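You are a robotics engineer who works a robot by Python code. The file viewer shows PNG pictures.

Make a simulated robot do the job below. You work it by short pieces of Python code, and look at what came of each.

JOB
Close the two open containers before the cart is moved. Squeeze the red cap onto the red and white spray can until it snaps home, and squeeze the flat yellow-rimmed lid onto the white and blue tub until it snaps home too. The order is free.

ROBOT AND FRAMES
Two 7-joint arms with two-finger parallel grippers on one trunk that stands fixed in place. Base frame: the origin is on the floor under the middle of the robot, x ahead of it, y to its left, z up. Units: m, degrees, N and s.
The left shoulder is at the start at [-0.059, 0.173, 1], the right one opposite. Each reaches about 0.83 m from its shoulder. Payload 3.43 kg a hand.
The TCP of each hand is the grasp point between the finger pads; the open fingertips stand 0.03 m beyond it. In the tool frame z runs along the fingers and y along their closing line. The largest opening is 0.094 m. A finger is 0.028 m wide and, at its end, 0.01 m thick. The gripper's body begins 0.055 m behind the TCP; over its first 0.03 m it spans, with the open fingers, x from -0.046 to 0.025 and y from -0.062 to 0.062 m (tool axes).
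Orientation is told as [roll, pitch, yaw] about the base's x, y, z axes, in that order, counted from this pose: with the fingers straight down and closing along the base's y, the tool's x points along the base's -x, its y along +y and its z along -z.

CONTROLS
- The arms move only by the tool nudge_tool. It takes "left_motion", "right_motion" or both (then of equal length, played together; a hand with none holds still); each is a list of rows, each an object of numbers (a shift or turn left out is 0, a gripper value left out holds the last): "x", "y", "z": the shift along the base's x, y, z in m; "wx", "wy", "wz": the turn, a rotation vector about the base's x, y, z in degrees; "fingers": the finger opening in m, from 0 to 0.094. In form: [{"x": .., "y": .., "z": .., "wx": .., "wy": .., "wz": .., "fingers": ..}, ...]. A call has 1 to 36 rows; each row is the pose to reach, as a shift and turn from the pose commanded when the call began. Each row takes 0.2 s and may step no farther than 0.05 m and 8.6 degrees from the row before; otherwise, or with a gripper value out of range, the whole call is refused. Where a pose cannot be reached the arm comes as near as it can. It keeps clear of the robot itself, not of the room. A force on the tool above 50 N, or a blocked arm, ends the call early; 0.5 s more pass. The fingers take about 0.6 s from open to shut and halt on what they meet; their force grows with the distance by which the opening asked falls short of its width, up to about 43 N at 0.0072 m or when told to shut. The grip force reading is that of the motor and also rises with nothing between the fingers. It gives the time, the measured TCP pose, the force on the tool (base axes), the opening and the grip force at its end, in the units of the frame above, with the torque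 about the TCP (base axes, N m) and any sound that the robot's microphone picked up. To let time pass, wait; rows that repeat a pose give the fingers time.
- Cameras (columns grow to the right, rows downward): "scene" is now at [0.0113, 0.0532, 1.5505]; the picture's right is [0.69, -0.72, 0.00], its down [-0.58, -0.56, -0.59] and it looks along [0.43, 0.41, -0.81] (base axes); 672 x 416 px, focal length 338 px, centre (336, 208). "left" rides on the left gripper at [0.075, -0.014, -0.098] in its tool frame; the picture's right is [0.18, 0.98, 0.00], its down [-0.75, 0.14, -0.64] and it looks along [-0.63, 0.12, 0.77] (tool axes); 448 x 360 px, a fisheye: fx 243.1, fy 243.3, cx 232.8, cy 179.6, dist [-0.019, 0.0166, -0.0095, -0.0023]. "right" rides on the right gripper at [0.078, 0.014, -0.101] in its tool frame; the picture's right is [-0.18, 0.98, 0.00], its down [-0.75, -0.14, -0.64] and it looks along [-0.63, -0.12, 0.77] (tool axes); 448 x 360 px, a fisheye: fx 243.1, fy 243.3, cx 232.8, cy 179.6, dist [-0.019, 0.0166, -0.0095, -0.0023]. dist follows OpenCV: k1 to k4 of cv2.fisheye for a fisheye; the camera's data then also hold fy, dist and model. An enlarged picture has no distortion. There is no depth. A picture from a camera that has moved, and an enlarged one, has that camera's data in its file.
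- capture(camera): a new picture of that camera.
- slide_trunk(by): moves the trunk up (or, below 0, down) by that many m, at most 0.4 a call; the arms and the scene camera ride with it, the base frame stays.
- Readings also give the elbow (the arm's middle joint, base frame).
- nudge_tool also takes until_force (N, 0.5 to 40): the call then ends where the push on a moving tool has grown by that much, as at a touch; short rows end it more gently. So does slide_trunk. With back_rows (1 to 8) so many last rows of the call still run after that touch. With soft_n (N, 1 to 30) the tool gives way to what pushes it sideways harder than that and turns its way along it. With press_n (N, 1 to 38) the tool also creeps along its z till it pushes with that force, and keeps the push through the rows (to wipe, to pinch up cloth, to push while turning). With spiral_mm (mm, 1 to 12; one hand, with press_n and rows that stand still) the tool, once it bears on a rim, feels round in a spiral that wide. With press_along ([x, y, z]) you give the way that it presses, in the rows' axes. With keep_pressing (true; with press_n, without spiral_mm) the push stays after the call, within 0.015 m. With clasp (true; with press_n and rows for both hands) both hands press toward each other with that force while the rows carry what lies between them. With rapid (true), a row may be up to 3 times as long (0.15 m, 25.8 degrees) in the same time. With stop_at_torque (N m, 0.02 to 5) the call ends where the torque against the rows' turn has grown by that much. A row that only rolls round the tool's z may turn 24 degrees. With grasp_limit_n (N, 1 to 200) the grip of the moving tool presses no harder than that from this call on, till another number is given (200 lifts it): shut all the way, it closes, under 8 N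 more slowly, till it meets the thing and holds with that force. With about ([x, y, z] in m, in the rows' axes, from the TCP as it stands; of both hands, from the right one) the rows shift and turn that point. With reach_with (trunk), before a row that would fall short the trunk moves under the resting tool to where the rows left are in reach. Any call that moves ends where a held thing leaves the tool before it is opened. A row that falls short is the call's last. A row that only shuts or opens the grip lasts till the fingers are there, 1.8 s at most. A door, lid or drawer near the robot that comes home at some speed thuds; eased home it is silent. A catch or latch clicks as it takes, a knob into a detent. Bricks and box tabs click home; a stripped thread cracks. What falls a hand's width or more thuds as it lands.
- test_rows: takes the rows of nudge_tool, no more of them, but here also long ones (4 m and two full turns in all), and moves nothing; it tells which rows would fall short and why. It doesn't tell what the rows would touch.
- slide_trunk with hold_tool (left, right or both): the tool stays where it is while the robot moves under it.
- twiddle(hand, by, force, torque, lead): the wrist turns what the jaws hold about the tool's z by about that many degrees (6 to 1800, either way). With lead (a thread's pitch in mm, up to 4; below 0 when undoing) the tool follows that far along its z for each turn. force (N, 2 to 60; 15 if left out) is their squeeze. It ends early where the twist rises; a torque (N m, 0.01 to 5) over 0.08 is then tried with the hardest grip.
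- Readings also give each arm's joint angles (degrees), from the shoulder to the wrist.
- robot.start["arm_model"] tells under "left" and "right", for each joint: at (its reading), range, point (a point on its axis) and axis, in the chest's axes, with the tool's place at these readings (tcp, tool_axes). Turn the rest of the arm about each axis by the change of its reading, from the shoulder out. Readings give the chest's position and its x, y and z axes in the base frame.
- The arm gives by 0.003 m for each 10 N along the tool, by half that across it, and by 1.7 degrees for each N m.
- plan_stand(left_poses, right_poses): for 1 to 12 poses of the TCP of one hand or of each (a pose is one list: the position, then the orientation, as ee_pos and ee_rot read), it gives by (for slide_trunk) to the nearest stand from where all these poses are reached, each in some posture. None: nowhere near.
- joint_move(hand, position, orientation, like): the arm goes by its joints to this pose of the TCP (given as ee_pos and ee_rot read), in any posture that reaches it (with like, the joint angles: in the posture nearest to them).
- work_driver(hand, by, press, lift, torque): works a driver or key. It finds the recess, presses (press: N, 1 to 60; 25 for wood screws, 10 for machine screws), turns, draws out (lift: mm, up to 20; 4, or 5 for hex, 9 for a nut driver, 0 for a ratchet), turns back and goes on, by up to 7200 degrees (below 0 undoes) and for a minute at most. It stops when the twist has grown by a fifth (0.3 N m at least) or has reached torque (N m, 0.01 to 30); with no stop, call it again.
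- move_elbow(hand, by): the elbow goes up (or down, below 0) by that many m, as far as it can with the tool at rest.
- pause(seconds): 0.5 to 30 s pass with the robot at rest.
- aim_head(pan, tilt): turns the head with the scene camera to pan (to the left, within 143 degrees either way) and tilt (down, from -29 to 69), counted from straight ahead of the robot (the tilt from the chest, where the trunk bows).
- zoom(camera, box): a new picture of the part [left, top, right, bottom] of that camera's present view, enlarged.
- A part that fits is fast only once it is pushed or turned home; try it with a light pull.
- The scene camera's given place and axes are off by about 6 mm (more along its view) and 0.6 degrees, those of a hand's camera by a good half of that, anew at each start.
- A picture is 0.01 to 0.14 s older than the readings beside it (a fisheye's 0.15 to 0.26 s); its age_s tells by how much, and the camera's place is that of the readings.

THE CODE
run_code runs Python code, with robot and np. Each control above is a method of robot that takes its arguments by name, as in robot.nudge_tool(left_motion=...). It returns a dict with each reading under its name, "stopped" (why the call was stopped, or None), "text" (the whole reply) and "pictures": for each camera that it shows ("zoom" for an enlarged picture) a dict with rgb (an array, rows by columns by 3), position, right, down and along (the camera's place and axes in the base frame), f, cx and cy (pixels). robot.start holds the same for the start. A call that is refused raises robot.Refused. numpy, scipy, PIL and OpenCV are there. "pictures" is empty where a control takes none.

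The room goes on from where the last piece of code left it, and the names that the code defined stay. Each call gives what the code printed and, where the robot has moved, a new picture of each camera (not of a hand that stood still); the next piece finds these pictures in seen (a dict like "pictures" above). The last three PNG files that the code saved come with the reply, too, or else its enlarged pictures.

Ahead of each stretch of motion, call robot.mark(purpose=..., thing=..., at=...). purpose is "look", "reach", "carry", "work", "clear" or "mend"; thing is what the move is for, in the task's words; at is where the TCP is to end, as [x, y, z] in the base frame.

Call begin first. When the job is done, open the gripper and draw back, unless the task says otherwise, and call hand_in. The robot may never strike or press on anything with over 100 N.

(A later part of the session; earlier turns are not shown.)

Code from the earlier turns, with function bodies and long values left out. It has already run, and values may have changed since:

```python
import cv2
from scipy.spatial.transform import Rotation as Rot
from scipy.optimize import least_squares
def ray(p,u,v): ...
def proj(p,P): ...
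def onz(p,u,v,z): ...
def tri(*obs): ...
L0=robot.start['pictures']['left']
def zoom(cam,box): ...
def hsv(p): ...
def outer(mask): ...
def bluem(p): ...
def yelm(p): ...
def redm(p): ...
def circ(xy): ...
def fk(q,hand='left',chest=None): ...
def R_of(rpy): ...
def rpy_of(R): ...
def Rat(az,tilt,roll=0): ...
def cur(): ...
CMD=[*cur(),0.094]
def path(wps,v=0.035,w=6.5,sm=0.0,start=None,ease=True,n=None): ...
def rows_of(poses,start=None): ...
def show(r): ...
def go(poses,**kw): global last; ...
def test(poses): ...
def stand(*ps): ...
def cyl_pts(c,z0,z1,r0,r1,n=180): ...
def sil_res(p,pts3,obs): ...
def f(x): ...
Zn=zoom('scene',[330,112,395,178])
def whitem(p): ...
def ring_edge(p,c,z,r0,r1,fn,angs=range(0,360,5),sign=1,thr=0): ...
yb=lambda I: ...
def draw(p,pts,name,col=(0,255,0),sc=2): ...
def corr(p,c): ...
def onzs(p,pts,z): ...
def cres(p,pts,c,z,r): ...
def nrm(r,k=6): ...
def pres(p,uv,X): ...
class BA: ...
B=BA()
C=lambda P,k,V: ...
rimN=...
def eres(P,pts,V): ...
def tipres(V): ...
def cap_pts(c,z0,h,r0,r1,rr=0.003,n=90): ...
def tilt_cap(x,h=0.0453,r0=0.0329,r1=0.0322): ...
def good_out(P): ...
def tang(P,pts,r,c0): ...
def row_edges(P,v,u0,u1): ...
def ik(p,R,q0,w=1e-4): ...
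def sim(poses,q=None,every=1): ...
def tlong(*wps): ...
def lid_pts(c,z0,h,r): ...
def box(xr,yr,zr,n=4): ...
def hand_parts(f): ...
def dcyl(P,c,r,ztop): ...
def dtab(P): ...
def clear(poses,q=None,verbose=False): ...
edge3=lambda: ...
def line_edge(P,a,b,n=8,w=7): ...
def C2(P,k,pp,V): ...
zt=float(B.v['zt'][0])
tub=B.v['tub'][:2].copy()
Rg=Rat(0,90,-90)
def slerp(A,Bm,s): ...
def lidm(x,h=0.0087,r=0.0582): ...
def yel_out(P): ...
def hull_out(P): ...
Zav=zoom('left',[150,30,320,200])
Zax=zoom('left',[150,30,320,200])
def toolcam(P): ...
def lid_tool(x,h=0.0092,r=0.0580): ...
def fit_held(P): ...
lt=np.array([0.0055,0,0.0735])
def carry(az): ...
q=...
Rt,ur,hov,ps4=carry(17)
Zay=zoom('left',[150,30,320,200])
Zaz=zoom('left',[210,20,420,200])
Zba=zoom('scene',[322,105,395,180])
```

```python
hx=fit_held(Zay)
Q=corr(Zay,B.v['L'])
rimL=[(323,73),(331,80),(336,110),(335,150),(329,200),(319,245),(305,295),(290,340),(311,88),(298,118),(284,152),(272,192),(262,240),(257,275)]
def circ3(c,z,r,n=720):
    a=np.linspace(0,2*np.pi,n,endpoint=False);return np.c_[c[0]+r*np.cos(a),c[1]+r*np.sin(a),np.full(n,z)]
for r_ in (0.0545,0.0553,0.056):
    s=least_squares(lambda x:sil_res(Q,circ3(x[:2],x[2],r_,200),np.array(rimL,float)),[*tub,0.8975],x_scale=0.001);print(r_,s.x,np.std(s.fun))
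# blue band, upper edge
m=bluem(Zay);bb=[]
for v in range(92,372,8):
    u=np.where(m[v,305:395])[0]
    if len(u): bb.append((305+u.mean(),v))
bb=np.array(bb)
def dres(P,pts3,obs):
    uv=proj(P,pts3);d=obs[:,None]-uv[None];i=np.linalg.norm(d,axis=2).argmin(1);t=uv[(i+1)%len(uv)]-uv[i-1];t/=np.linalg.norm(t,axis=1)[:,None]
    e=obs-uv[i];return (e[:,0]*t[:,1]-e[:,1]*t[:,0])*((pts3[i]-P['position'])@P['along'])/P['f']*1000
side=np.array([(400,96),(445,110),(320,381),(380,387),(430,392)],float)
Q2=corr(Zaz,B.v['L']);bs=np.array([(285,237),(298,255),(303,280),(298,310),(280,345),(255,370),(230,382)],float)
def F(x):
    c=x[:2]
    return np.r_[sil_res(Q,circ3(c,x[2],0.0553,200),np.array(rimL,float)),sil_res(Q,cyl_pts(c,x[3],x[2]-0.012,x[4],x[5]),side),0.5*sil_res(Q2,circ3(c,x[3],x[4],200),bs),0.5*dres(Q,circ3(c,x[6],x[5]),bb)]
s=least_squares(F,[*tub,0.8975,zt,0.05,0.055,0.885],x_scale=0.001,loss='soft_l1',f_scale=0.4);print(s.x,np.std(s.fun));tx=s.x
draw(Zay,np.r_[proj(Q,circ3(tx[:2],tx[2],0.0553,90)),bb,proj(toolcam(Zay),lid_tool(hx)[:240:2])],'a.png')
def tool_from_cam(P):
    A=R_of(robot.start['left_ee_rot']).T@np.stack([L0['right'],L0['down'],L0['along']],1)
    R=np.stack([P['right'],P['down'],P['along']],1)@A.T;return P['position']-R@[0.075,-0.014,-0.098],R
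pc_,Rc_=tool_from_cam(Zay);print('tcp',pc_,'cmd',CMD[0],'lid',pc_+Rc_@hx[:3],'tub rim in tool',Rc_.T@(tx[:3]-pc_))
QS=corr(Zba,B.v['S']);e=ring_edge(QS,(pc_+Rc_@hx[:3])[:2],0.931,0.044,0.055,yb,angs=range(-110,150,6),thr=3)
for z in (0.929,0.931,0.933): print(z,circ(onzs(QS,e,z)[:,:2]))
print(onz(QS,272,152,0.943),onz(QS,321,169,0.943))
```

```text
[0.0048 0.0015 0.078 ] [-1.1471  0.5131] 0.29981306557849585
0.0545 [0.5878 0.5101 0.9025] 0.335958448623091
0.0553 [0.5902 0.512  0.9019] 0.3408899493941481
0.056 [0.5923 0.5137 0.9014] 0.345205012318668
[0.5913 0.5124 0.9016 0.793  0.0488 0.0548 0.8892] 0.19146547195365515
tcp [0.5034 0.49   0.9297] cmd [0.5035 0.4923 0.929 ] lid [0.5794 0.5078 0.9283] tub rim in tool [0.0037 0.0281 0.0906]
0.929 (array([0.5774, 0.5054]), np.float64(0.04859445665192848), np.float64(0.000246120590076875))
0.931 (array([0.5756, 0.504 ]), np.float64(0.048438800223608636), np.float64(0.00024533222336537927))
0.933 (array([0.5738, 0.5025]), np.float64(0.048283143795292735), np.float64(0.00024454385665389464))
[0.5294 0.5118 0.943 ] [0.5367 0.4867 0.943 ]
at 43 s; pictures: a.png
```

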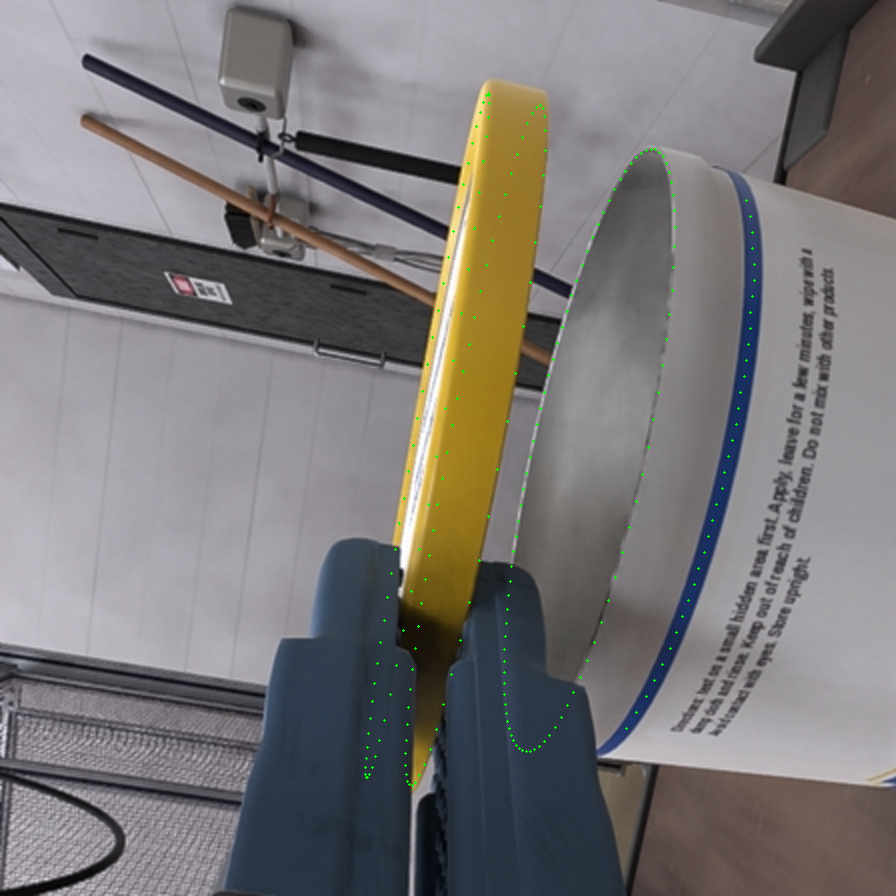

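```python
tgt=CMD[0]+Rt@[-0.002,0,0.0005]+[0,0,-0.0205]
r=go(path([(tgt,Rt,None)],v=0.007))
T15=cur();Zbb=zoom('left',[150,30,320,200]);Zbc=zoom('scene',[322,105,395,180]);Zbd=zoom('right',[410,145,448,215])
```

```text
stopped None; time_s 44.8; left_ee_pos [0.503, 0.4952, 0.9091]; left_ee_rot [-90.3, 0.3, 106.8]; left_ft_force [-0.7, 0.0, -0.3]; left_torque [0.01, -0.01, -0.01]; left_finger_gap 0.0082; left_grasp_force 29.7; left_joint angles [62.3, 42.6, 39.3, 98.3, 152.0, 52.3, -111.2]; left_elbow [0.0919, 0.4381, 1.1174]; left joints allow a turn about the tool's z of [100.0, -350.0]; trunk travel left (down, up) [-0.277, 0.058]; chest position [-0.0894, -0.0, 1.0031]; head pan, tilt [43.9, 53.8];
at 45 s; pictures: scene, left, 131_zoom.png, 132_zoom.png, 133_zoom.png
```

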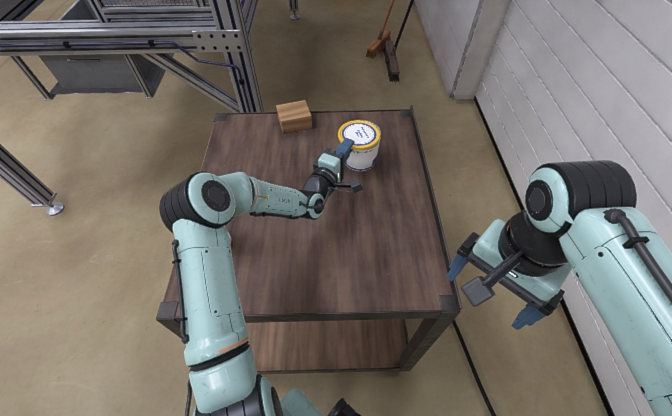

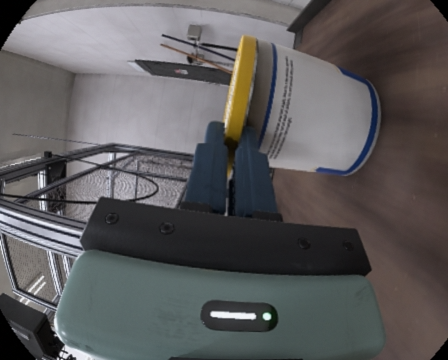

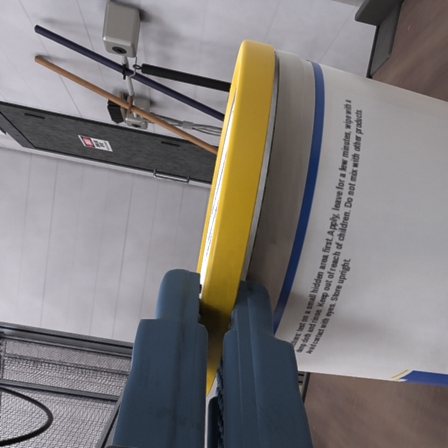

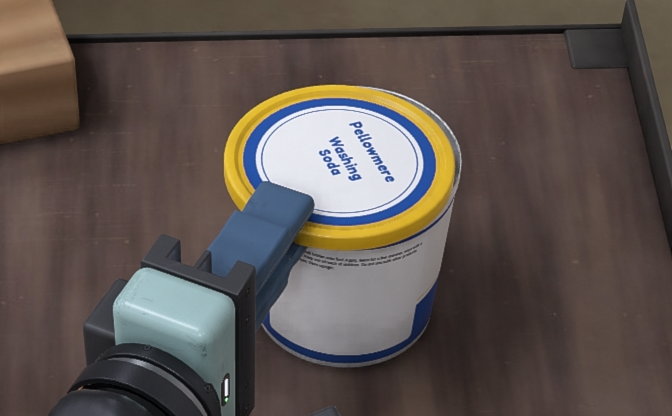

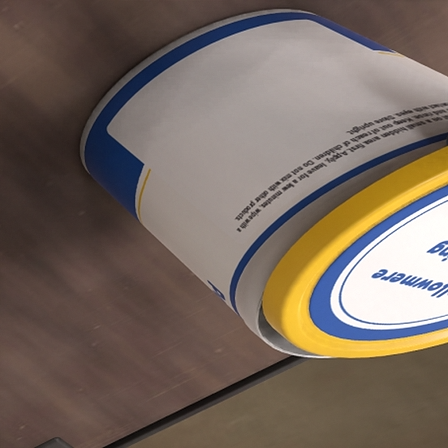

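```python
def band_pts(P,v0,v1,u0,u1,step=8):
    m=bluem(P);bb=[]
    for v in range(v0,v1,step):
        u=np.where(m[v,u0:u1])[0]
        if 3<len(u)<18 and np.ptp(u)<20: bb.append((u0+u.mean(),v))
    return np.array(bb)
def tub_tool(x,z,r,n=720):
    P=circ3((0,0),z,r,n);return np.c_[P[:,0],-P[:,2],P[:,1]]+x[:3]
Q=corr(Zbb,B.v['L']);bb=band_pts(Zbb,70,280,280,335)
side=np.r_[line_edge(Zbb,(335,68),(440,100),4,5),line_edge(Zbb,(315,373),(385,380),4,5)]
def F(x): return np.r_[sil_res(Q,cyl_pts(x[:2],x[2]-0.1086,x[2]-0.012,tx[4],tx[5]),side),0.5*dres(Q,circ3(x[:2],x[2]-0.0124,tx[5]),bb)]
s=least_squares(F,tx[:3],x_scale=0.001,loss='soft_l1',f_scale=0.4);pc_,Rc_=tool_from_cam(Zbb);print(s.x,np.std(s.fun),'in tool',Rc_.T@(s.x-pc_))
QN=corr(Zn,B.v['S']);zr=0.900
ct=circ(onzs(QN,rimN,zr)[:,:2]);print('tub scene',ct)
QS=corr(Zbc,B.v['S']);e=ring_edge(QS,(0.576,0.508),zr+0.0093,0.044,0.055,yb,angs=range(-110,150,6),thr=3)
cl=circ(onzs(QS,e,zr+0.0093)[:,:2]);print('lid scene',cl,'tub-lid in tool',Rt.T@np.r_[ct[0]-cl[0],0])
draw(Zbc,np.r_[e,proj(QS,circ3(ct[0],zr,ct[1],90))],'a.png')
```

```text
[0.5904 0.5128 0.9012] 0.07751346739366814 in tool [0.0074 0.0092 0.0895]
tub scene (array([0.5922, 0.5113]), np.float64(0.05517396766322331), np.float64(0.00029601144635789666))
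lid scene (array([0.5767, 0.5084]), np.float64(0.048447857606289634), np.float64(0.0003500482209647849)) tub-lid in tool [ 0.0018 -0.      0.0157]
at 45 s; pictures: a.png
```

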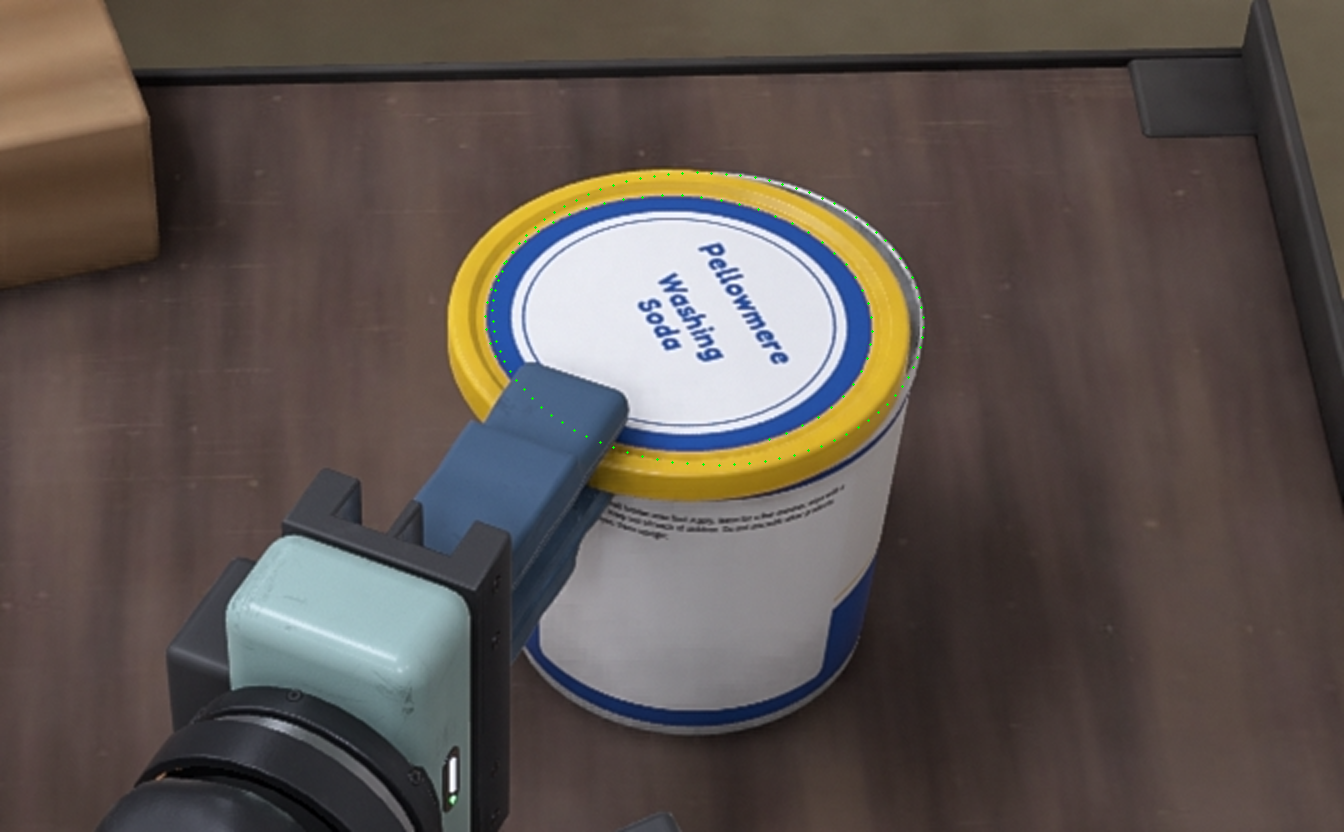

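```python
robot.mark(purpose='carry',thing='yellow-rimmed lid',at=(CMD[0]+[0,0,-0.004]).tolist())
p0=CMD[0].copy()
r=go([(p0+[0,0,-0.0012],Rt,0.0),(p0+[0,0,-0.002],Rt,0.014),(p0+[0,0,-0.003],Rt,0.021),(p0+[0,0,-0.004],Rt,0.028),(p0+[0,0,-0.005],Rt,0.034)])
T16=cur();Zbe=zoom('left',[150,30,320,200]);Zbf=zoom('scene',[322,105,395,180]);Zbg=zoom('right',[410,145,448,215])
```

```text
stopped None; time_s 46.4; left_ee_pos [0.5021, 0.4932, 0.9057]; left_ee_rot [-90.2, 0.3, 107.4]; left_ft_force [-0.4, -0.2, 0.1]; left_torque [0.03, 0.01, -0.02]; left_finger_gap 0.0344; left_grasp_force 0.0; left_joint angles [62.8, 43.9, 40.3, 98.4, 152.6, 53.0, -113.1]; left_elbow [0.0929, 0.4418, 1.1102]; left joints allow a turn about the tool's z of [100.0, -350.0]; trunk travel left (down, up) [-0.277, 0.058]; chest position [-0.0892, 0.0001, 1.0036]; head pan, tilt [43.9, 53.8];
at 46 s; pictures: scene, left, 136_zoom.png, 137_zoom.png, 138_zoom.png
```

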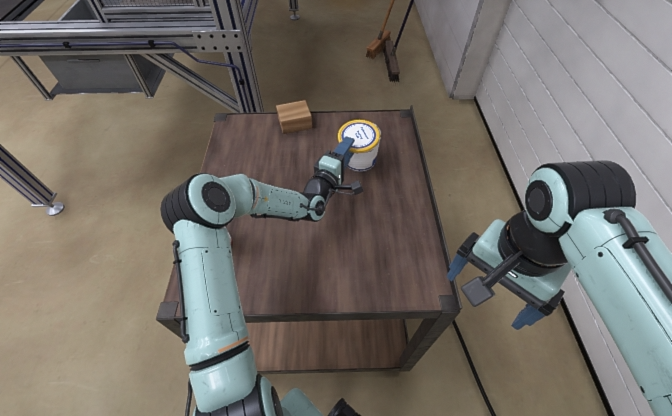

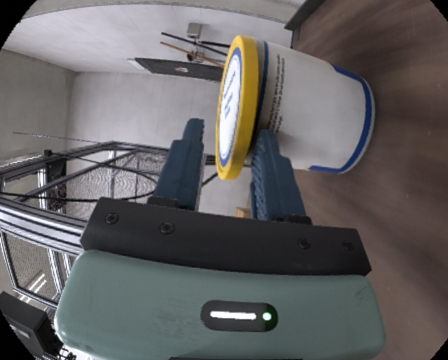

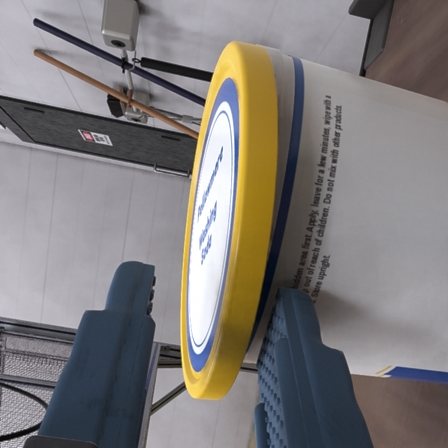

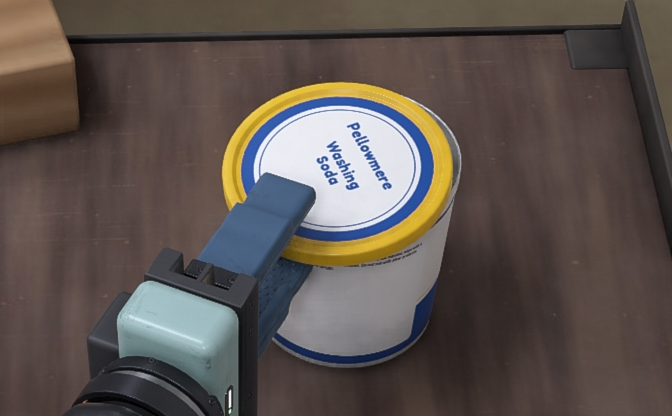

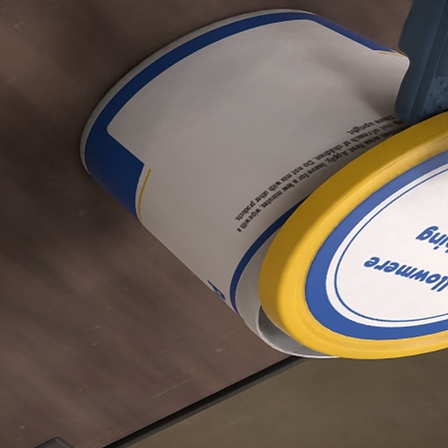

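```python
def yelm(p):
    h=hsv(p); return (h[...,0]>17)&(h[...,0]<35)&(h[...,1]>85)
def fit_lid_tool(P,x0,sel=None):
    o=hull_out(P)[::3]
    if sel: o=o[sel(o)]
    s=least_squares(lambda x:sil_res(toolcam(P),lid_tool(x),o),x0,loss='soft_l1',f_scale=0.2,x_scale=0.001)
    print('lid in tool',s.x[:3],np.degrees(s.x[3:]),np.std(s.fun));return s.x
def fit_tub_tool(P,bb,side,x0):
    Q=toolcam(P)
    F=lambda x:np.r_[sil_res(Q,np.r_[tub_tool(x,-0.1086,tx[4],180),tub_tool(x,-0.012,tx[5],180)],side),0.5*dres(Q,tub_tool(x,-0.0124,tx[5]),bb)]
    s=least_squares(F,x0,x_scale=0.001,loss='soft_l1',f_scale=0.4);print('tub in tool',s.x,np.std(s.fun));return s.x
lx=fit_lid_tool(Zbe,[0.006,0,0.074,0.1,0])
ux=fit_tub_tool(Zbe,band_pts(Zbe,62,230,272,320),np.r_[line_edge(Zbe,(315,61),(440,97),4,5),line_edge(Zbe,(352,373),(380,376),3,5)],[0.007,0.004,0.09])
Pl=lid_tool(lx);print('nearest pts',Pl[Pl[:,2].argmin()],Pl[Pl[:,1].argmax()])
draw(Zbe,np.r_[proj(toolcam(Zbe),Pl[:240:2]),proj(toolcam(Zbe),tub_tool(ux,-0.0124,tx[5],90))],'a.png')
```

```text
lid in tool [0.0059 0.     0.073 ] [ 6.5144 -0.5762] 0.22546580055398727
tub in tool [0.0075 0.0031 0.0898] 0.07317735463513407
nearest pts [0.0059 0.003  0.015 ] [-0.0001  0.0112  0.0163]
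at 46 s; pictures: a.png
```

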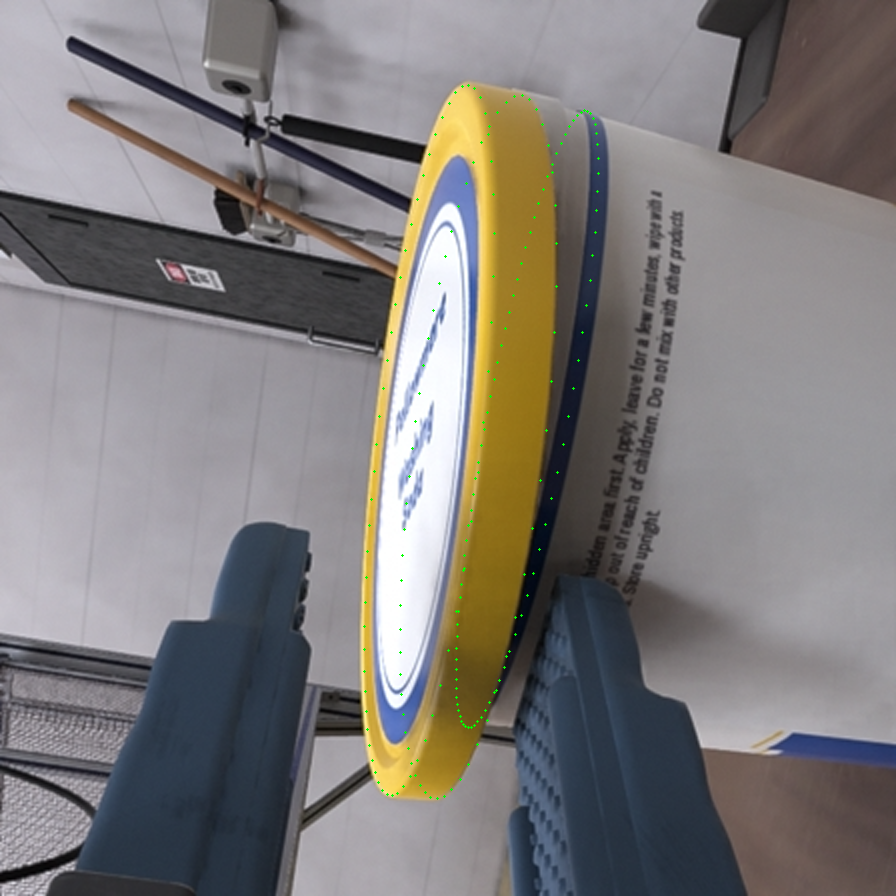

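```python
p0=CMD[0].copy()
back=p0+Rt@[0.005,0.004,-0.023];fw=p0+Rt@[0.0068,0.0035,0.002]
robot.mark(purpose='work',thing='yellow-rimmed lid',at=fw.tolist())
r=go([(p0+Rt@[0,0,-0.007],Rt,0.034),(p0+Rt@[0.003,0.002,-0.018],Rt,0.034),(back,Rt,0.034),(back,Rt,0.0)])
Zbh=zoom('left',[150,30,320,200])
lx2=fit_lid_tool(Zbh,[0.001,-0.004,0.096,0.11,0],lambda o:(o[:,1]<262)|(o[:,0]<165))
print('gap',r['left_finger_gap'])
assert r['left_finger_gap']<0.004
```

```text
stopped None; time_s 48.8; left_ee_pos [0.4815, 0.4836, 0.8992]; left_ee_rot [-90.2, 0.3, 107.0]; left_ft_force [0.1, 0.0, 0.2]; left_torque [0.01, -0.01, 0.05]; left_finger_gap 0.0; left_grasp_force 19.5; left_joint angles [64.5, 42.2, 39.8, 104.1, 152.1, 56.8, -113.0]; left_elbow [0.0818, 0.4395, 1.1183]; left joints allow a turn about the tool's z of [100.0, -350.0]; trunk travel left (down, up) [-0.277, 0.058]; chest position [-0.0892, -0.0, 1.0036]; head pan, tilt [43.9, 53.8]; 
lid in tool [ 0.0002 -0.0049  0.11  ] [ 7.4305 -0.5058] 0.19311571381900236
gap 0.0
at 49 s; pictures: scene, left, 141_zoom.png
```

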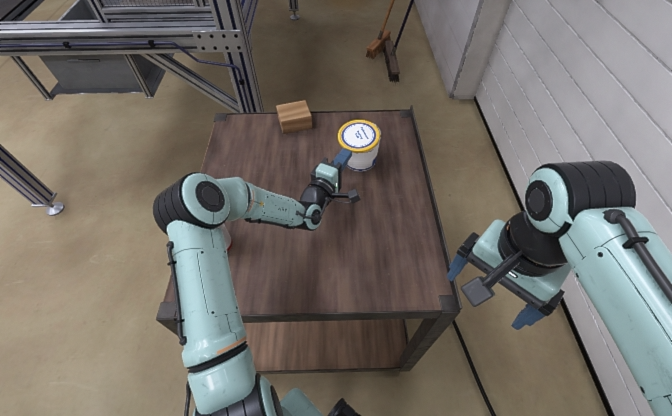

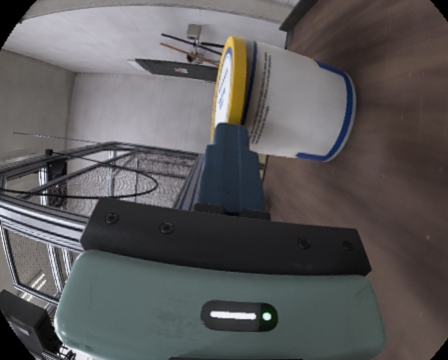

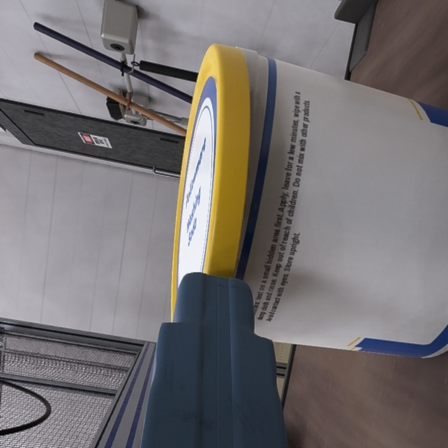

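```python
ux2=fit_tub_tool(Zbh,band_pts(Zbh,64,240,244,285),np.r_[line_edge(Zbh,(290,63),(400,91),4,5),line_edge(Zbh,(295,344),(345,348),3,5)],[0.002,0,0.113])
d=ux2[2]-0.058-0.0295;print('push by',d)
assert 0.021<d<0.029
fw=CMD[0]+Rt@[0.0016,0,d]
r=go(path([(fw,Rt,0.0)],v=0.004),until_force=2.5)
T17=cur();Zbi=zoom('left',[150,30,320,200]);Zbj=zoom('scene',[322,105,395,180]);Zbk=zoom('right',[410,145,448,215])
```

```text
tub in tool [ 0.0033 -0.0022  0.1133] 0.09268667982857927
push by 0.025841495973384344
stopped stopped in row 9 (left hand): the force on the tool changed by as much as was asked; the commanded pose now lies on the row's line, as far along as the tool got; time_s 51.1; left_ee_pos [0.503, 0.4882, 0.9001]; left_ee_rot [-90.1, 0.3, 107.1]; left_ft_force [-0.4, -0.3, 0.1]; left_torque [0.01, 0.01, 0.0]; left_finger_gap 0.0; left_grasp_force 19.0; left_joint angles [61.8, 43.8, 39.1, 99.1, 152.8, 53.9, -112.9]; left_elbow [0.0931, 0.4381, 1.1108]; left joints allow a turn about the tool's z of [100.0, -350.0]; trunk travel left (down, up) [-0.277, 0.058]; chest position [-0.0893, -0.0, 1.0035]; head pan, tilt [43.9, 53.8]; stopped in row 9 (left hand) the force on the tool changed by as much as was asked; the commanded pose now lies on the row's line, as far along as the tool got;
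at 51 s; pictures: scene, left, 144_zoom.png, 145_zoom.png, 146_zoom.png
```

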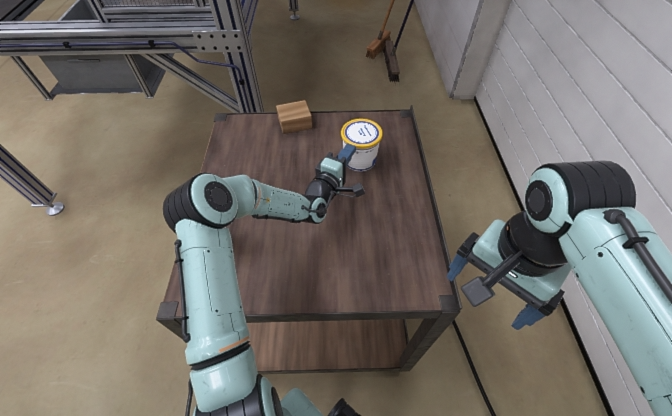

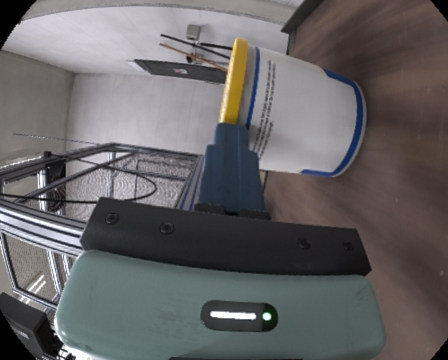

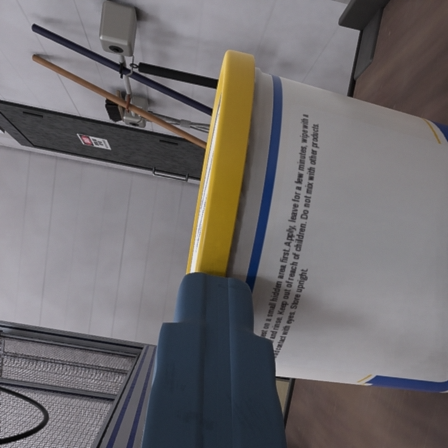

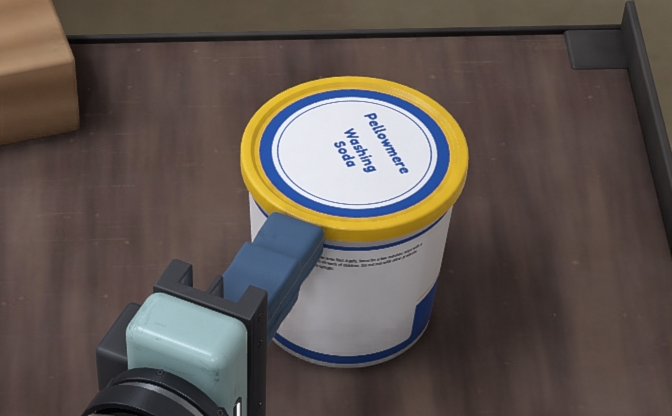

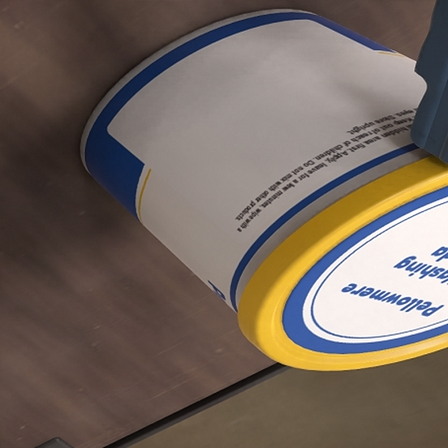

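```python
ux3=fit_tub_tool(Zbi,band_pts(Zbi,80,270,246,290),np.r_[line_edge(Zbi,(295,80),(420,117),4,5),line_edge(Zbi,(300,378),(355,383),3,5)],[0.002,0,0.09])
def lid_on_tub(Pleft,Pscene,ux,sel):
    o=hull_out(Pleft)[::3];o=o[sel(o)]
    pc_,Rc_=tool_from_cam(Pleft);QS=corr(Pscene,B.v['S'])
    e=ring_edge(QS,ct[0],zr+0.004,0.043,0.056,yb,angs=range(-130,160,6),thr=3)
    def F(x):
        R=Rot.from_rotvec([x[3],x[4],0])
        Pw=R.apply(cap_pts((0,0),-0.0046,0.0092,0.058,0.058,0.001,120))+x[:3]
        ring=R.apply(circ3((0,0),0.0034,0.0485,200))+x[:3]+np.r_[ct[0],zr]
        return np.r_[sil_res(toolcam(Pleft),Pw@Rc_+ux,o),sil_res(QS,ring,e)]
    s=least_squares(F,np.zeros(5)+1e-4,x_scale=0.001,loss='soft_l1',f_scale=0.3)
    print('lid mid rel. rim centre',s.x[:3],'tilt',np.degrees(s.x[3:]),np.std(s.fun));return s.x
lid_on_tub(Zbe,Zbf,ux,lambda o:o[:,1]>0)
x=lid_on_tub(Zbi,Zbj,ux3,lambda o:o[:,1]<266)
pc_,Rc_=tool_from_cam(Zbi);print('tub',pc_+Rc_@ux3,'tcp',pc_,CMD[0])
Zbl=zoom('left',[205,30,285,130])
```

```text
tub in tool [ 0.001  -0.0016  0.0917] 0.07794303339619324
lid mid rel. rim centre [-0.016  -0.0031  0.003 ] tilt [ 1.2278 -6.6454] 0.8894799557808127
lid mid rel. rim centre [0.0002 0.     0.0005] tilt [ 0.0249 -0.2029] 0.2161712643422275
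tub [0.5909 0.5126 0.9024] tcp [0.5029 0.4869 0.9005] [0.503  0.4882 0.9001]
at 51 s; pictures: 148_zoom.png
```

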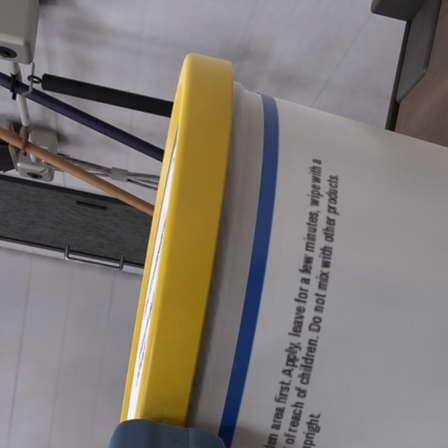

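```python
tub=np.array([0.591,0.5128])
for az in (10,17):
    Rq=Rat(az,46,-90);cpt=np.array([0,0.009,0.029])
    top=np.r_[tub,0.907]-Rq@cpt
    ps5=path([(CMD[0]+Rt@[0,0,-0.010]+[0,0,0.008],Rt,0.0),(CMD[0]+Rt@[0,0,-0.002]+[0,0,0.05],Rat((17+az)/2,76,-90),0.0),(top+[-0.01,-0.003,0.03],Rat(az,49,-90),0.0),(top+[0,0,0.011],Rq,0.0)],v=0.02,w=5,sm=0.5)
    print(top);test(ps5);q=clear(ps5,None,True)
    print([round(float(min(dcyl(p+v@R.T,tub,0.0585,0.907).min() for v in hand_parts(f).values())),4) for p,R,f in ps5])
```

```text
[0.5766 0.5103 0.9336]
12 every row is in reach
0 [  62.   42.   39.  101.  153.   54. -113.] [0.09 0.44 1.12]
3 [  63.   31.   41.  101.  158.   35. -109.] [0.07 0.41 1.17]
6 [  54.   29.   35.   86.  163.    7. -109.] [0.09 0.39 1.18]
9 [  41.   36.   26.   61.  161.  -24. -106.] [0.14 0.38 1.16]
{('fing', 'tub'): (0.009, 0), ('body', 'tab'): (0.044, 0), ('body', 'tub'): (0.059, 11), ('wrist', 'tab'): (0.048, 0), ('fore', 'tab'): (0.058, 0)} q end [  38.   40.   25.   53.  159.  -30. -106.]
[0.0066, 0.011, 0.0132, 0.0213, 0.0258, 0.0265, 0.027, 0.0276, 0.0283, 0.025, 0.0153, 0.0096]
[0.577  0.5085 0.9336]
12 every row is in reach
0 [  62.   42.   39.  101.  153.   54. -113.] [0.09 0.44 1.12]
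3 [  61.   30.   39.  102.  164.   36. -112.] [0.08 0.41 1.18]
6 [ 38.  26.  14.  88. 164.  11. -98.] [0.11 0.36 1.2 ]
9 [ 30.  33.   9.  64. 164. -19. -96.] [0.15 0.35 1.17]
{('fing', 'tub'): (0.009, 0), ('body', 'tab'): (0.044, 0), ('body', 'tub'): (0.059, 11), ('wrist', 'tab'): (0.048, 0), ('fore', 'tab'): (0.058, 0)} q end [ 29.  38.   9.  56. 163. -25. -97.]
[0.0066, 0.0109, 0.0132, 0.0217, 0.0259, 0.0266, 0.027, 0.0277, 0.0283, 0.0249, 0.0153, 0.0096]
at 51 s; pictures: scene
```

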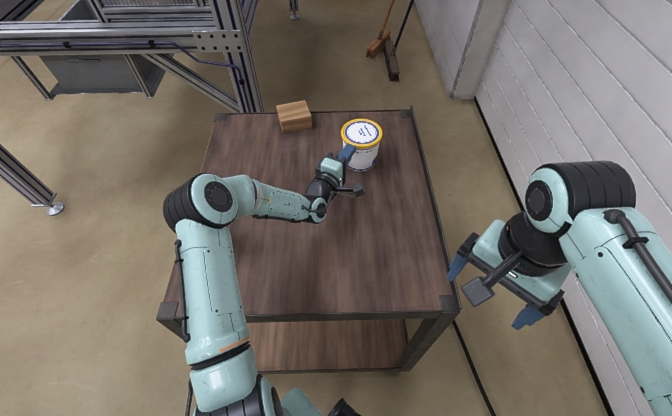

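```python
az=11;Rq=Rat(az,46,-90);top=np.r_[tub,0.907]-Rq@cpt
ps5=path([(CMD[0]+Rt@[0,0,-0.011]+[0,0,0.007],Rt,0.0),(CMD[0]+Rt@[0,0,-0.002]+[0,0,0.054],Rat(13,76,-90),0.0),(top+[-0.01,-0.003,0.033],Rat(az,49,-90),0.0),(top+[0,0,0.011],Rq,0.0)],v=0.02,w=5,sm=0.5)
robot.mark(purpose='reach',thing='yellow-rimmed lid',at=top.tolist())
r=go(ps5)
T18=cur();Zbm=zoom('left',[140,30,360,230]);Zbn=zoom('scene',[322,105,395,180]);Zbo=zoom('right',[410,145,448,215])
```

```text
stopped None; time_s 54.2; left_ee_pos [0.5783, 0.5101, 0.9439]; left_ee_rot [-46.0, 0.0, 101.1]; left_ft_force [0.0, -0.1, -0.5]; left_torque [-0.01, 0.01, -0.01]; left_finger_gap 0.0; left_grasp_force 19.6; left_joint angles [44.1, 43.0, 39.3, 53.4, 139.6, -31.9, -93.8]; left_elbow [0.151, 0.3897, 1.1199]; left joints allow a turn about the tool's z of [90.0, -270.0]; trunk travel left (down, up) [-0.277, 0.058]; chest position [-0.0891, -0.0001, 1.0034]; head pan, tilt [43.9, 53.8];
at 54 s; pictures: scene, left, 153_zoom.png, 154_zoom.png, 155_zoom.png
```

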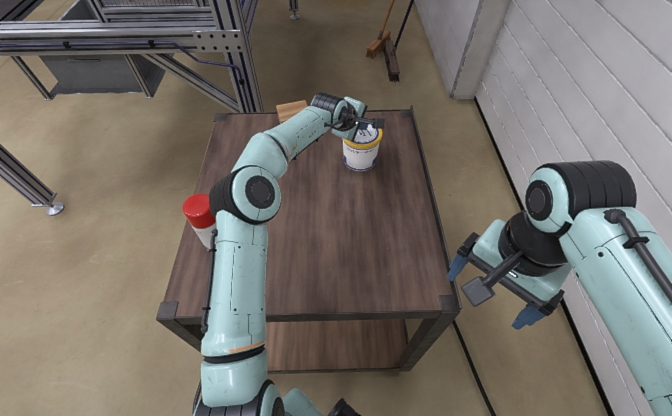

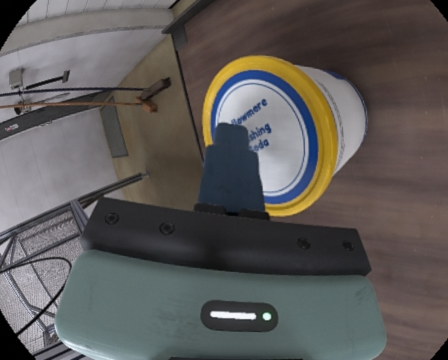

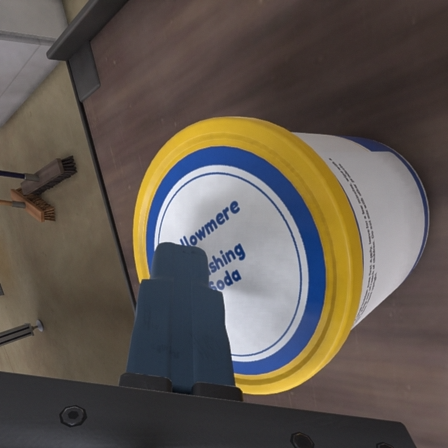

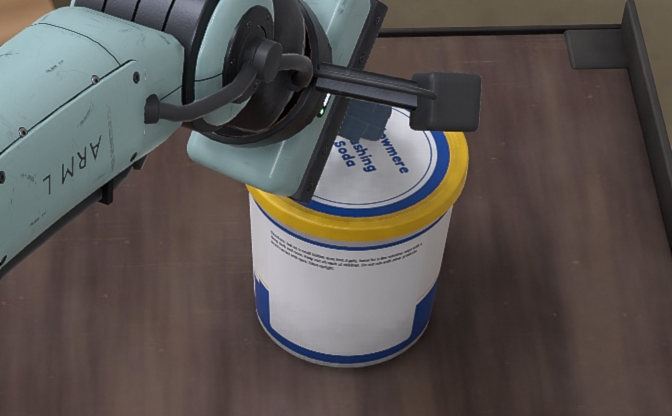

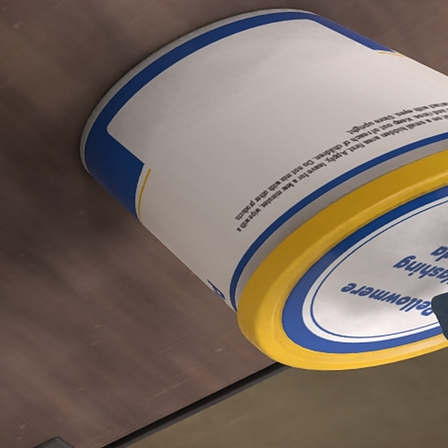

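```python
Q=corr(Zbm,B.v['L']);e=ring_edge(Q,tub,0.906,0.043,0.056,yb,thr=4);e=e[(e[:,1]<235)|(e[:,0]>245)]
s=least_squares(lambda x:cres(Q,e,x[:2],x[2],0.0486),[*tub,0.906],x_scale=0.001,loss='soft_l1',f_scale=0.3)
pc_,Rc_=tool_from_cam(Zbm);dv=s.x-(pc_+Rc_@cpt);print(s.x,np.std(s.fun),len(e),'lid middle from contact point',dv)
assert np.linalg.norm(dv[:2])<0.006 and -0.02<dv[2]<-0.004
robot.mark(purpose='work',thing='yellow-rimmed lid',at=(CMD[0]+dv+[0,0,-0.002]).tolist())
r=go(path([(CMD[0]+dv+[0,0,-0.005],Rq,0.0)],v=0.004,ease=False),until_force=2.5)
r=go([tuple(CMD)]*8,press_n=30,press_along=[0,0,-1])
Zbp=zoom('left',[140,30,360,230]);Zbq=zoom('scene',[322,105,395,180]);Zbr=zoom('right',[410,145,448,215])
```

```text
[0.591  0.5116 0.9049] 0.07747849196980419 47 lid middle from contact point [-0.0005  0.0003 -0.0123]
stopped stopped in row 5 (left hand): the force on the tool changed by as much as was asked; the commanded pose now lies on the row's line, as far along as the tool got; time_s 55.8; left_ee_pos [0.5762, 0.511, 0.9345]; left_ee_rot [-46.1, -0.1, 101.2]; left_ft_force [0.0, 1.0, 1.6]; left_torque [0.04, -0.02, 0.02]; left_finger_gap 0.0; left_grasp_force 18.8; left_joint angles [44.5, 43.5, 39.2, 54.3, 139.0, -30.6, -93.3]; left_elbow [0.1504, 0.3909, 1.1235]; left joints allow a turn about the tool's z of [90.0, -280.0]; trunk travel left (down, up) [-0.277, 0.059]; chest position [-0.0894, -0.0, 1.0033]; head pan, tilt [43.9, 53.8]; stopped in row 5 (left hand) the force on the tool changed by as much as was asked; the commanded pose now lies on the row's line, as far along as the tool got; 
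stopped None; time_s 57.7; left_ee_pos [0.575, 0.509, 0.9305]; left_ee_rot [-48.4, -0.3, 101.3]; left_ft_force [-4.0, 0.5, 28.8]; left_mean force [-3.03, 0.0, 19.62]; left_torque [0.1, -0.36, 0.0]; left_finger_gap 0.0; left_grasp_force 18.1; left_joint angles [45.5, 43.3, 38.8, 57.1, 137.8, -26.0, -91.9]; left_elbow [0.1439, 0.3937, 1.1223]; left joints allow a turn about the tool's z of [90.0, -280.0]; trunk travel left (down, up) [-0.277, 0.059]; chest position [-0.0902, -0.0008, 1.0036]; head pan, tilt [43.9, 53.8]; heard snap;
at 58 s; pictures: scene, left, 159_zoom.png, 160_zoom.png, 161_zoom.png
```

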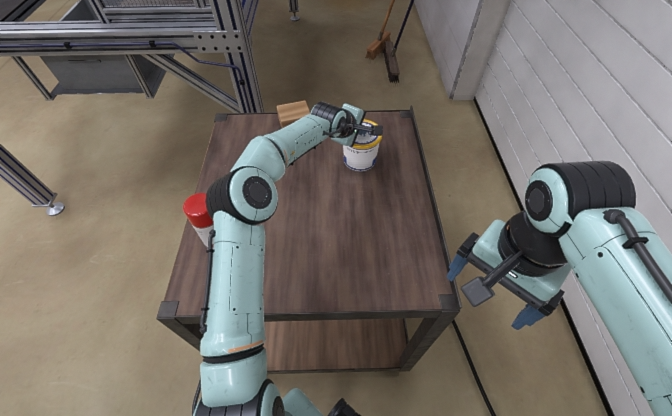

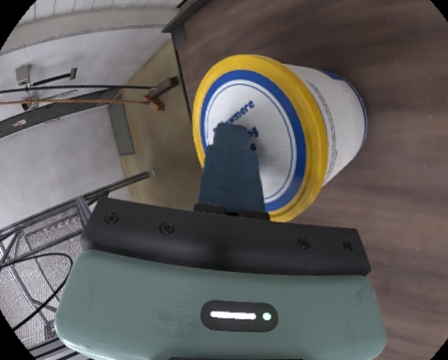

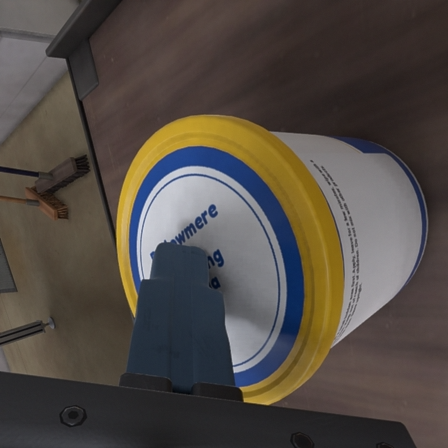

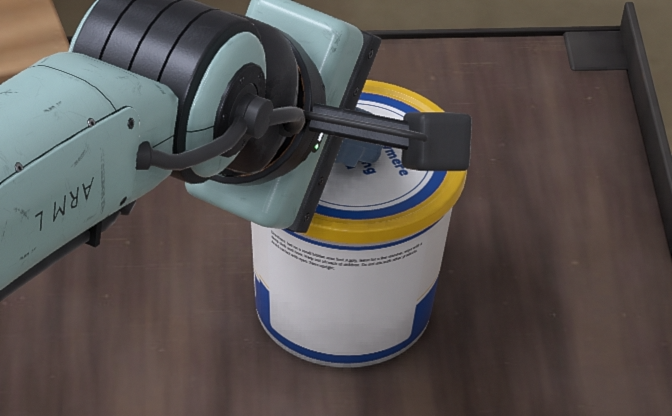

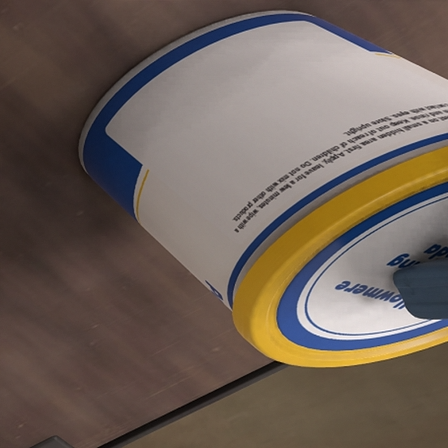

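```python
CMD[1]=Rq;p0=CMD[0].copy()
endp=p0+[-0.11,-0.03,0.16]
robot.mark(purpose='clear',thing='yellow-rimmed lid',at=(endp-[0,0,0.012]).tolist())
ps6=path([(p0+[0,0,0.065],Rq,0.0),(endp,Rq,0.094)],v=0.028,sm=0.6)
ps6=[(p,R,0.0 if p[2]-p0[2]<0.075 else max(f,0.02)) for p,R,f in ps6]
clear(ps6[2:])
r=go(ps6)
Zbs=zoom('scene',[322,105,395,180]);Zbt=zoom('right',[410,145,448,215]);Zbu=zoom('scene',[165,180,250,262])
```

```text
{('fing', 'tub'): (0.059, 0)} q end [  69.   12.   54.   79.  161.  -34. -100.]
stopped None; time_s 60.2; left_ee_pos [0.4671, 0.4783, 1.0689]; left_ee_rot [-46.1, 0.1, 101.1]; left_ft_force [-0.2, -0.2, -0.7]; left_torque [0.02, 0.01, 0.01]; left_finger_gap 0.094; left_grasp_force 0.1; left_joint angles [77.3, 18.2, 67.8, 81.2, 145.4, -33.5, -90.1]; left_elbow [0.0339, 0.3754, 1.2364]; left joints allow a turn about the tool's z of [100.0, -270.0]; trunk travel left (down, up) [-0.277, 0.059]; chest position [-0.0894, -0.0006, 1.0041]; head pan, tilt [43.9, 53.8];
at 60 s; pictures: scene, left, 164_zoom.png, 165_zoom.png, 166_zoom.png
```

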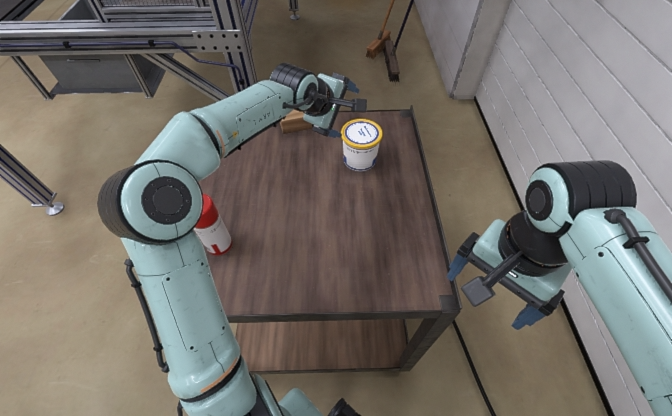

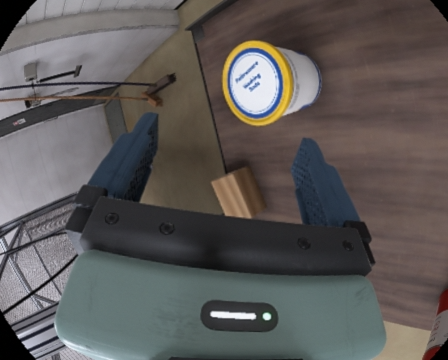

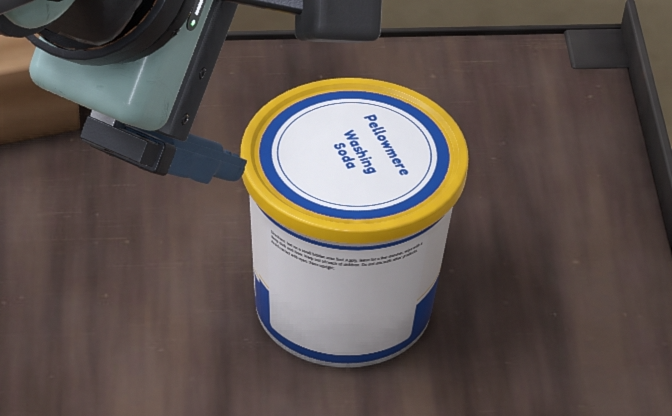

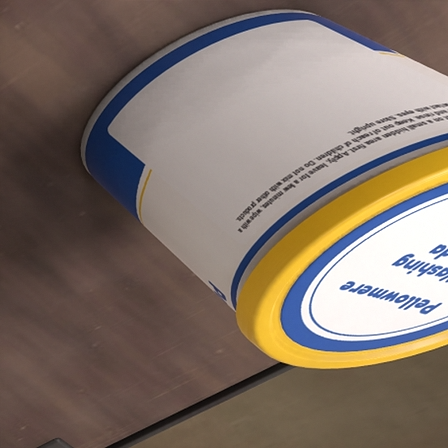

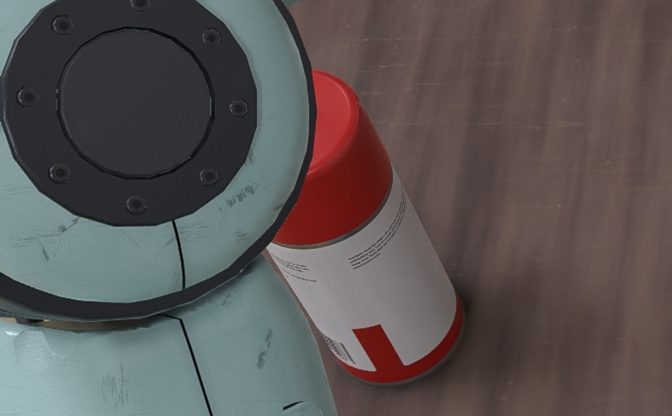

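```python
def shift(A,Bp,box):
    l,t,r_,b=box;g=lambda P:cv2.GaussianBlur(cv2.cvtColor(np.ascontiguousarray(P['rgb']).astype(np.uint8),cv2.COLOR_RGB2GRAY).astype(np.float32),(0,0),0.8)
    m=10;M=cv2.matchTemplate(g(Bp)[t-m:b+m,l-m:r_+m],g(A)[t:b,l:r_],cv2.TM_CCOEFF_NORMED);j,i=np.unravel_index(M.argmax(),M.shape)
    sub=lambda a,b,c:0.5*(a-c)/(a-2*b+c)
    return np.array([i-m+sub(*M[j,i-1:i+2]),j-m+sub(*M[j-1:j+2,i])])
Q=corr(Zbk,B.v['R']);pm=proj(Q,[[*tub,0.904]])[0]-proj(Q,[[*tub,0.905]])[0];print('px per mm down',pm)
for n,P in(('hover',Zbo),('loaded',Zbr),('after',Zbt)):
    t=shift(Zbk,P,(280,120,345,160));l1=shift(Zbk,P,(280,290,340,365));l2=shift(Zbk,P,(340,200,400,240));print(n,(l1-t)@pm/(pm@pm),(l2-t)@pm/(pm@pm))
Q=corr(Zbj,B.v['S']);pm=proj(Q,[[*tub,0.904]])[0]-proj(Q,[[*tub,0.905]])[0]
t=shift(Zbj,Zbs,(370,280,440,365))
print([round(float((shift(Zbj,Zbs,b)-t)[1]/pm[1]),2) for b in((300,70,410,110),(325,195,420,228),(410,110,472,200),(255,100,300,190))])
Zbv=zoom('left',[215,30,330,135])
```

```text
px per mm down [-2.6274 -1.781 ]
hover -0.0894857312036303 0.07136090628419518
Traceback (most recent call last):
  File "code56", line 9, in <module>
    t=shift(Zbk,P,(280,120,345,160));l1=shift(Zbk,P,(280,290,340,365));l2=shift(Zbk,P,(340,200,400,240));print(n,(l1-t)@pm/(pm@pm),(l2-t)@pm/(pm@pm))
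                                                                          ~~~~~^^^^^^^^^^^^^^^^^^^^^^^^^
  File "code56", line 6, in shift
    return np.array([i-m+sub(*M[j,i-1:i+2]),j-m+sub(*M[j-1:j+2,i])])
                         ~~~^^^^^^^^^^^^^^^
TypeError: shift.<locals>.<lambda>() missing 3 required positional arguments: 'a', 'b', and 'c'
at 60 s; pictures: none, as the robot has not moved
```

```python
def shift(A,Bp,box,m=18):
    l,t,r_,b=box;g=lambda P:cv2.GaussianBlur(yb(P['rgb'].astype(np.float32))+0.5*P['rgb'][...,1].astype(np.float32),(0,0),0.8)
    M=cv2.matchTemplate(g(Bp)[t-m:b+m,l-m:r_+m],g(A)[t:b,l:r_],cv2.TM_CCOEFF_NORMED);j,i=np.unravel_index(M[1:-1,1:-1].argmax(),M[1:-1,1:-1].shape);i+=1;j+=1
    sub=lambda a,b,c:0.5*(a-c)/(a-2*b+c)
    return np.array([i-m+sub(*M[j,i-1:i+2]),j-m+sub(*M[j-1:j+2,i])])
for n,P in(('hover',Zbo),('loaded',Zbr),('after',Zbt)):
    t=shift(Zbk,P,(280,120,345,155));l1=shift(Zbk,P,(235,280,340,375));print(n,round((l1-t)@pm/(pm@pm),2))
Q=corr(Zbj,B.v['S']);ps_=proj(Q,[[*tub,0.904]])[0]-proj(Q,[[*tub,0.905]])[0]
t=shift(Zbj,Zbs,(370,280,440,365))
print([round(float((shift(Zbj,Zbs,b,8)-t)[1]/ps_[1]),2) for b in((300,70,410,110),(325,195,420,228),(410,110,472,200),(255,100,300,190))])
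Zbv=zoom('left',[215,30,330,135])
```

```text
hover 0.1
loaded 1.42
after 1.2
[1.33, 1.43, 1.37, 1.31]
at 60 s; pictures: 168_zoom.png
```

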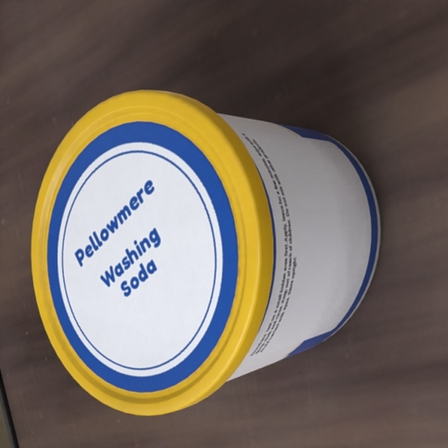

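Request:
hand_in()

```text
Handed in.
```

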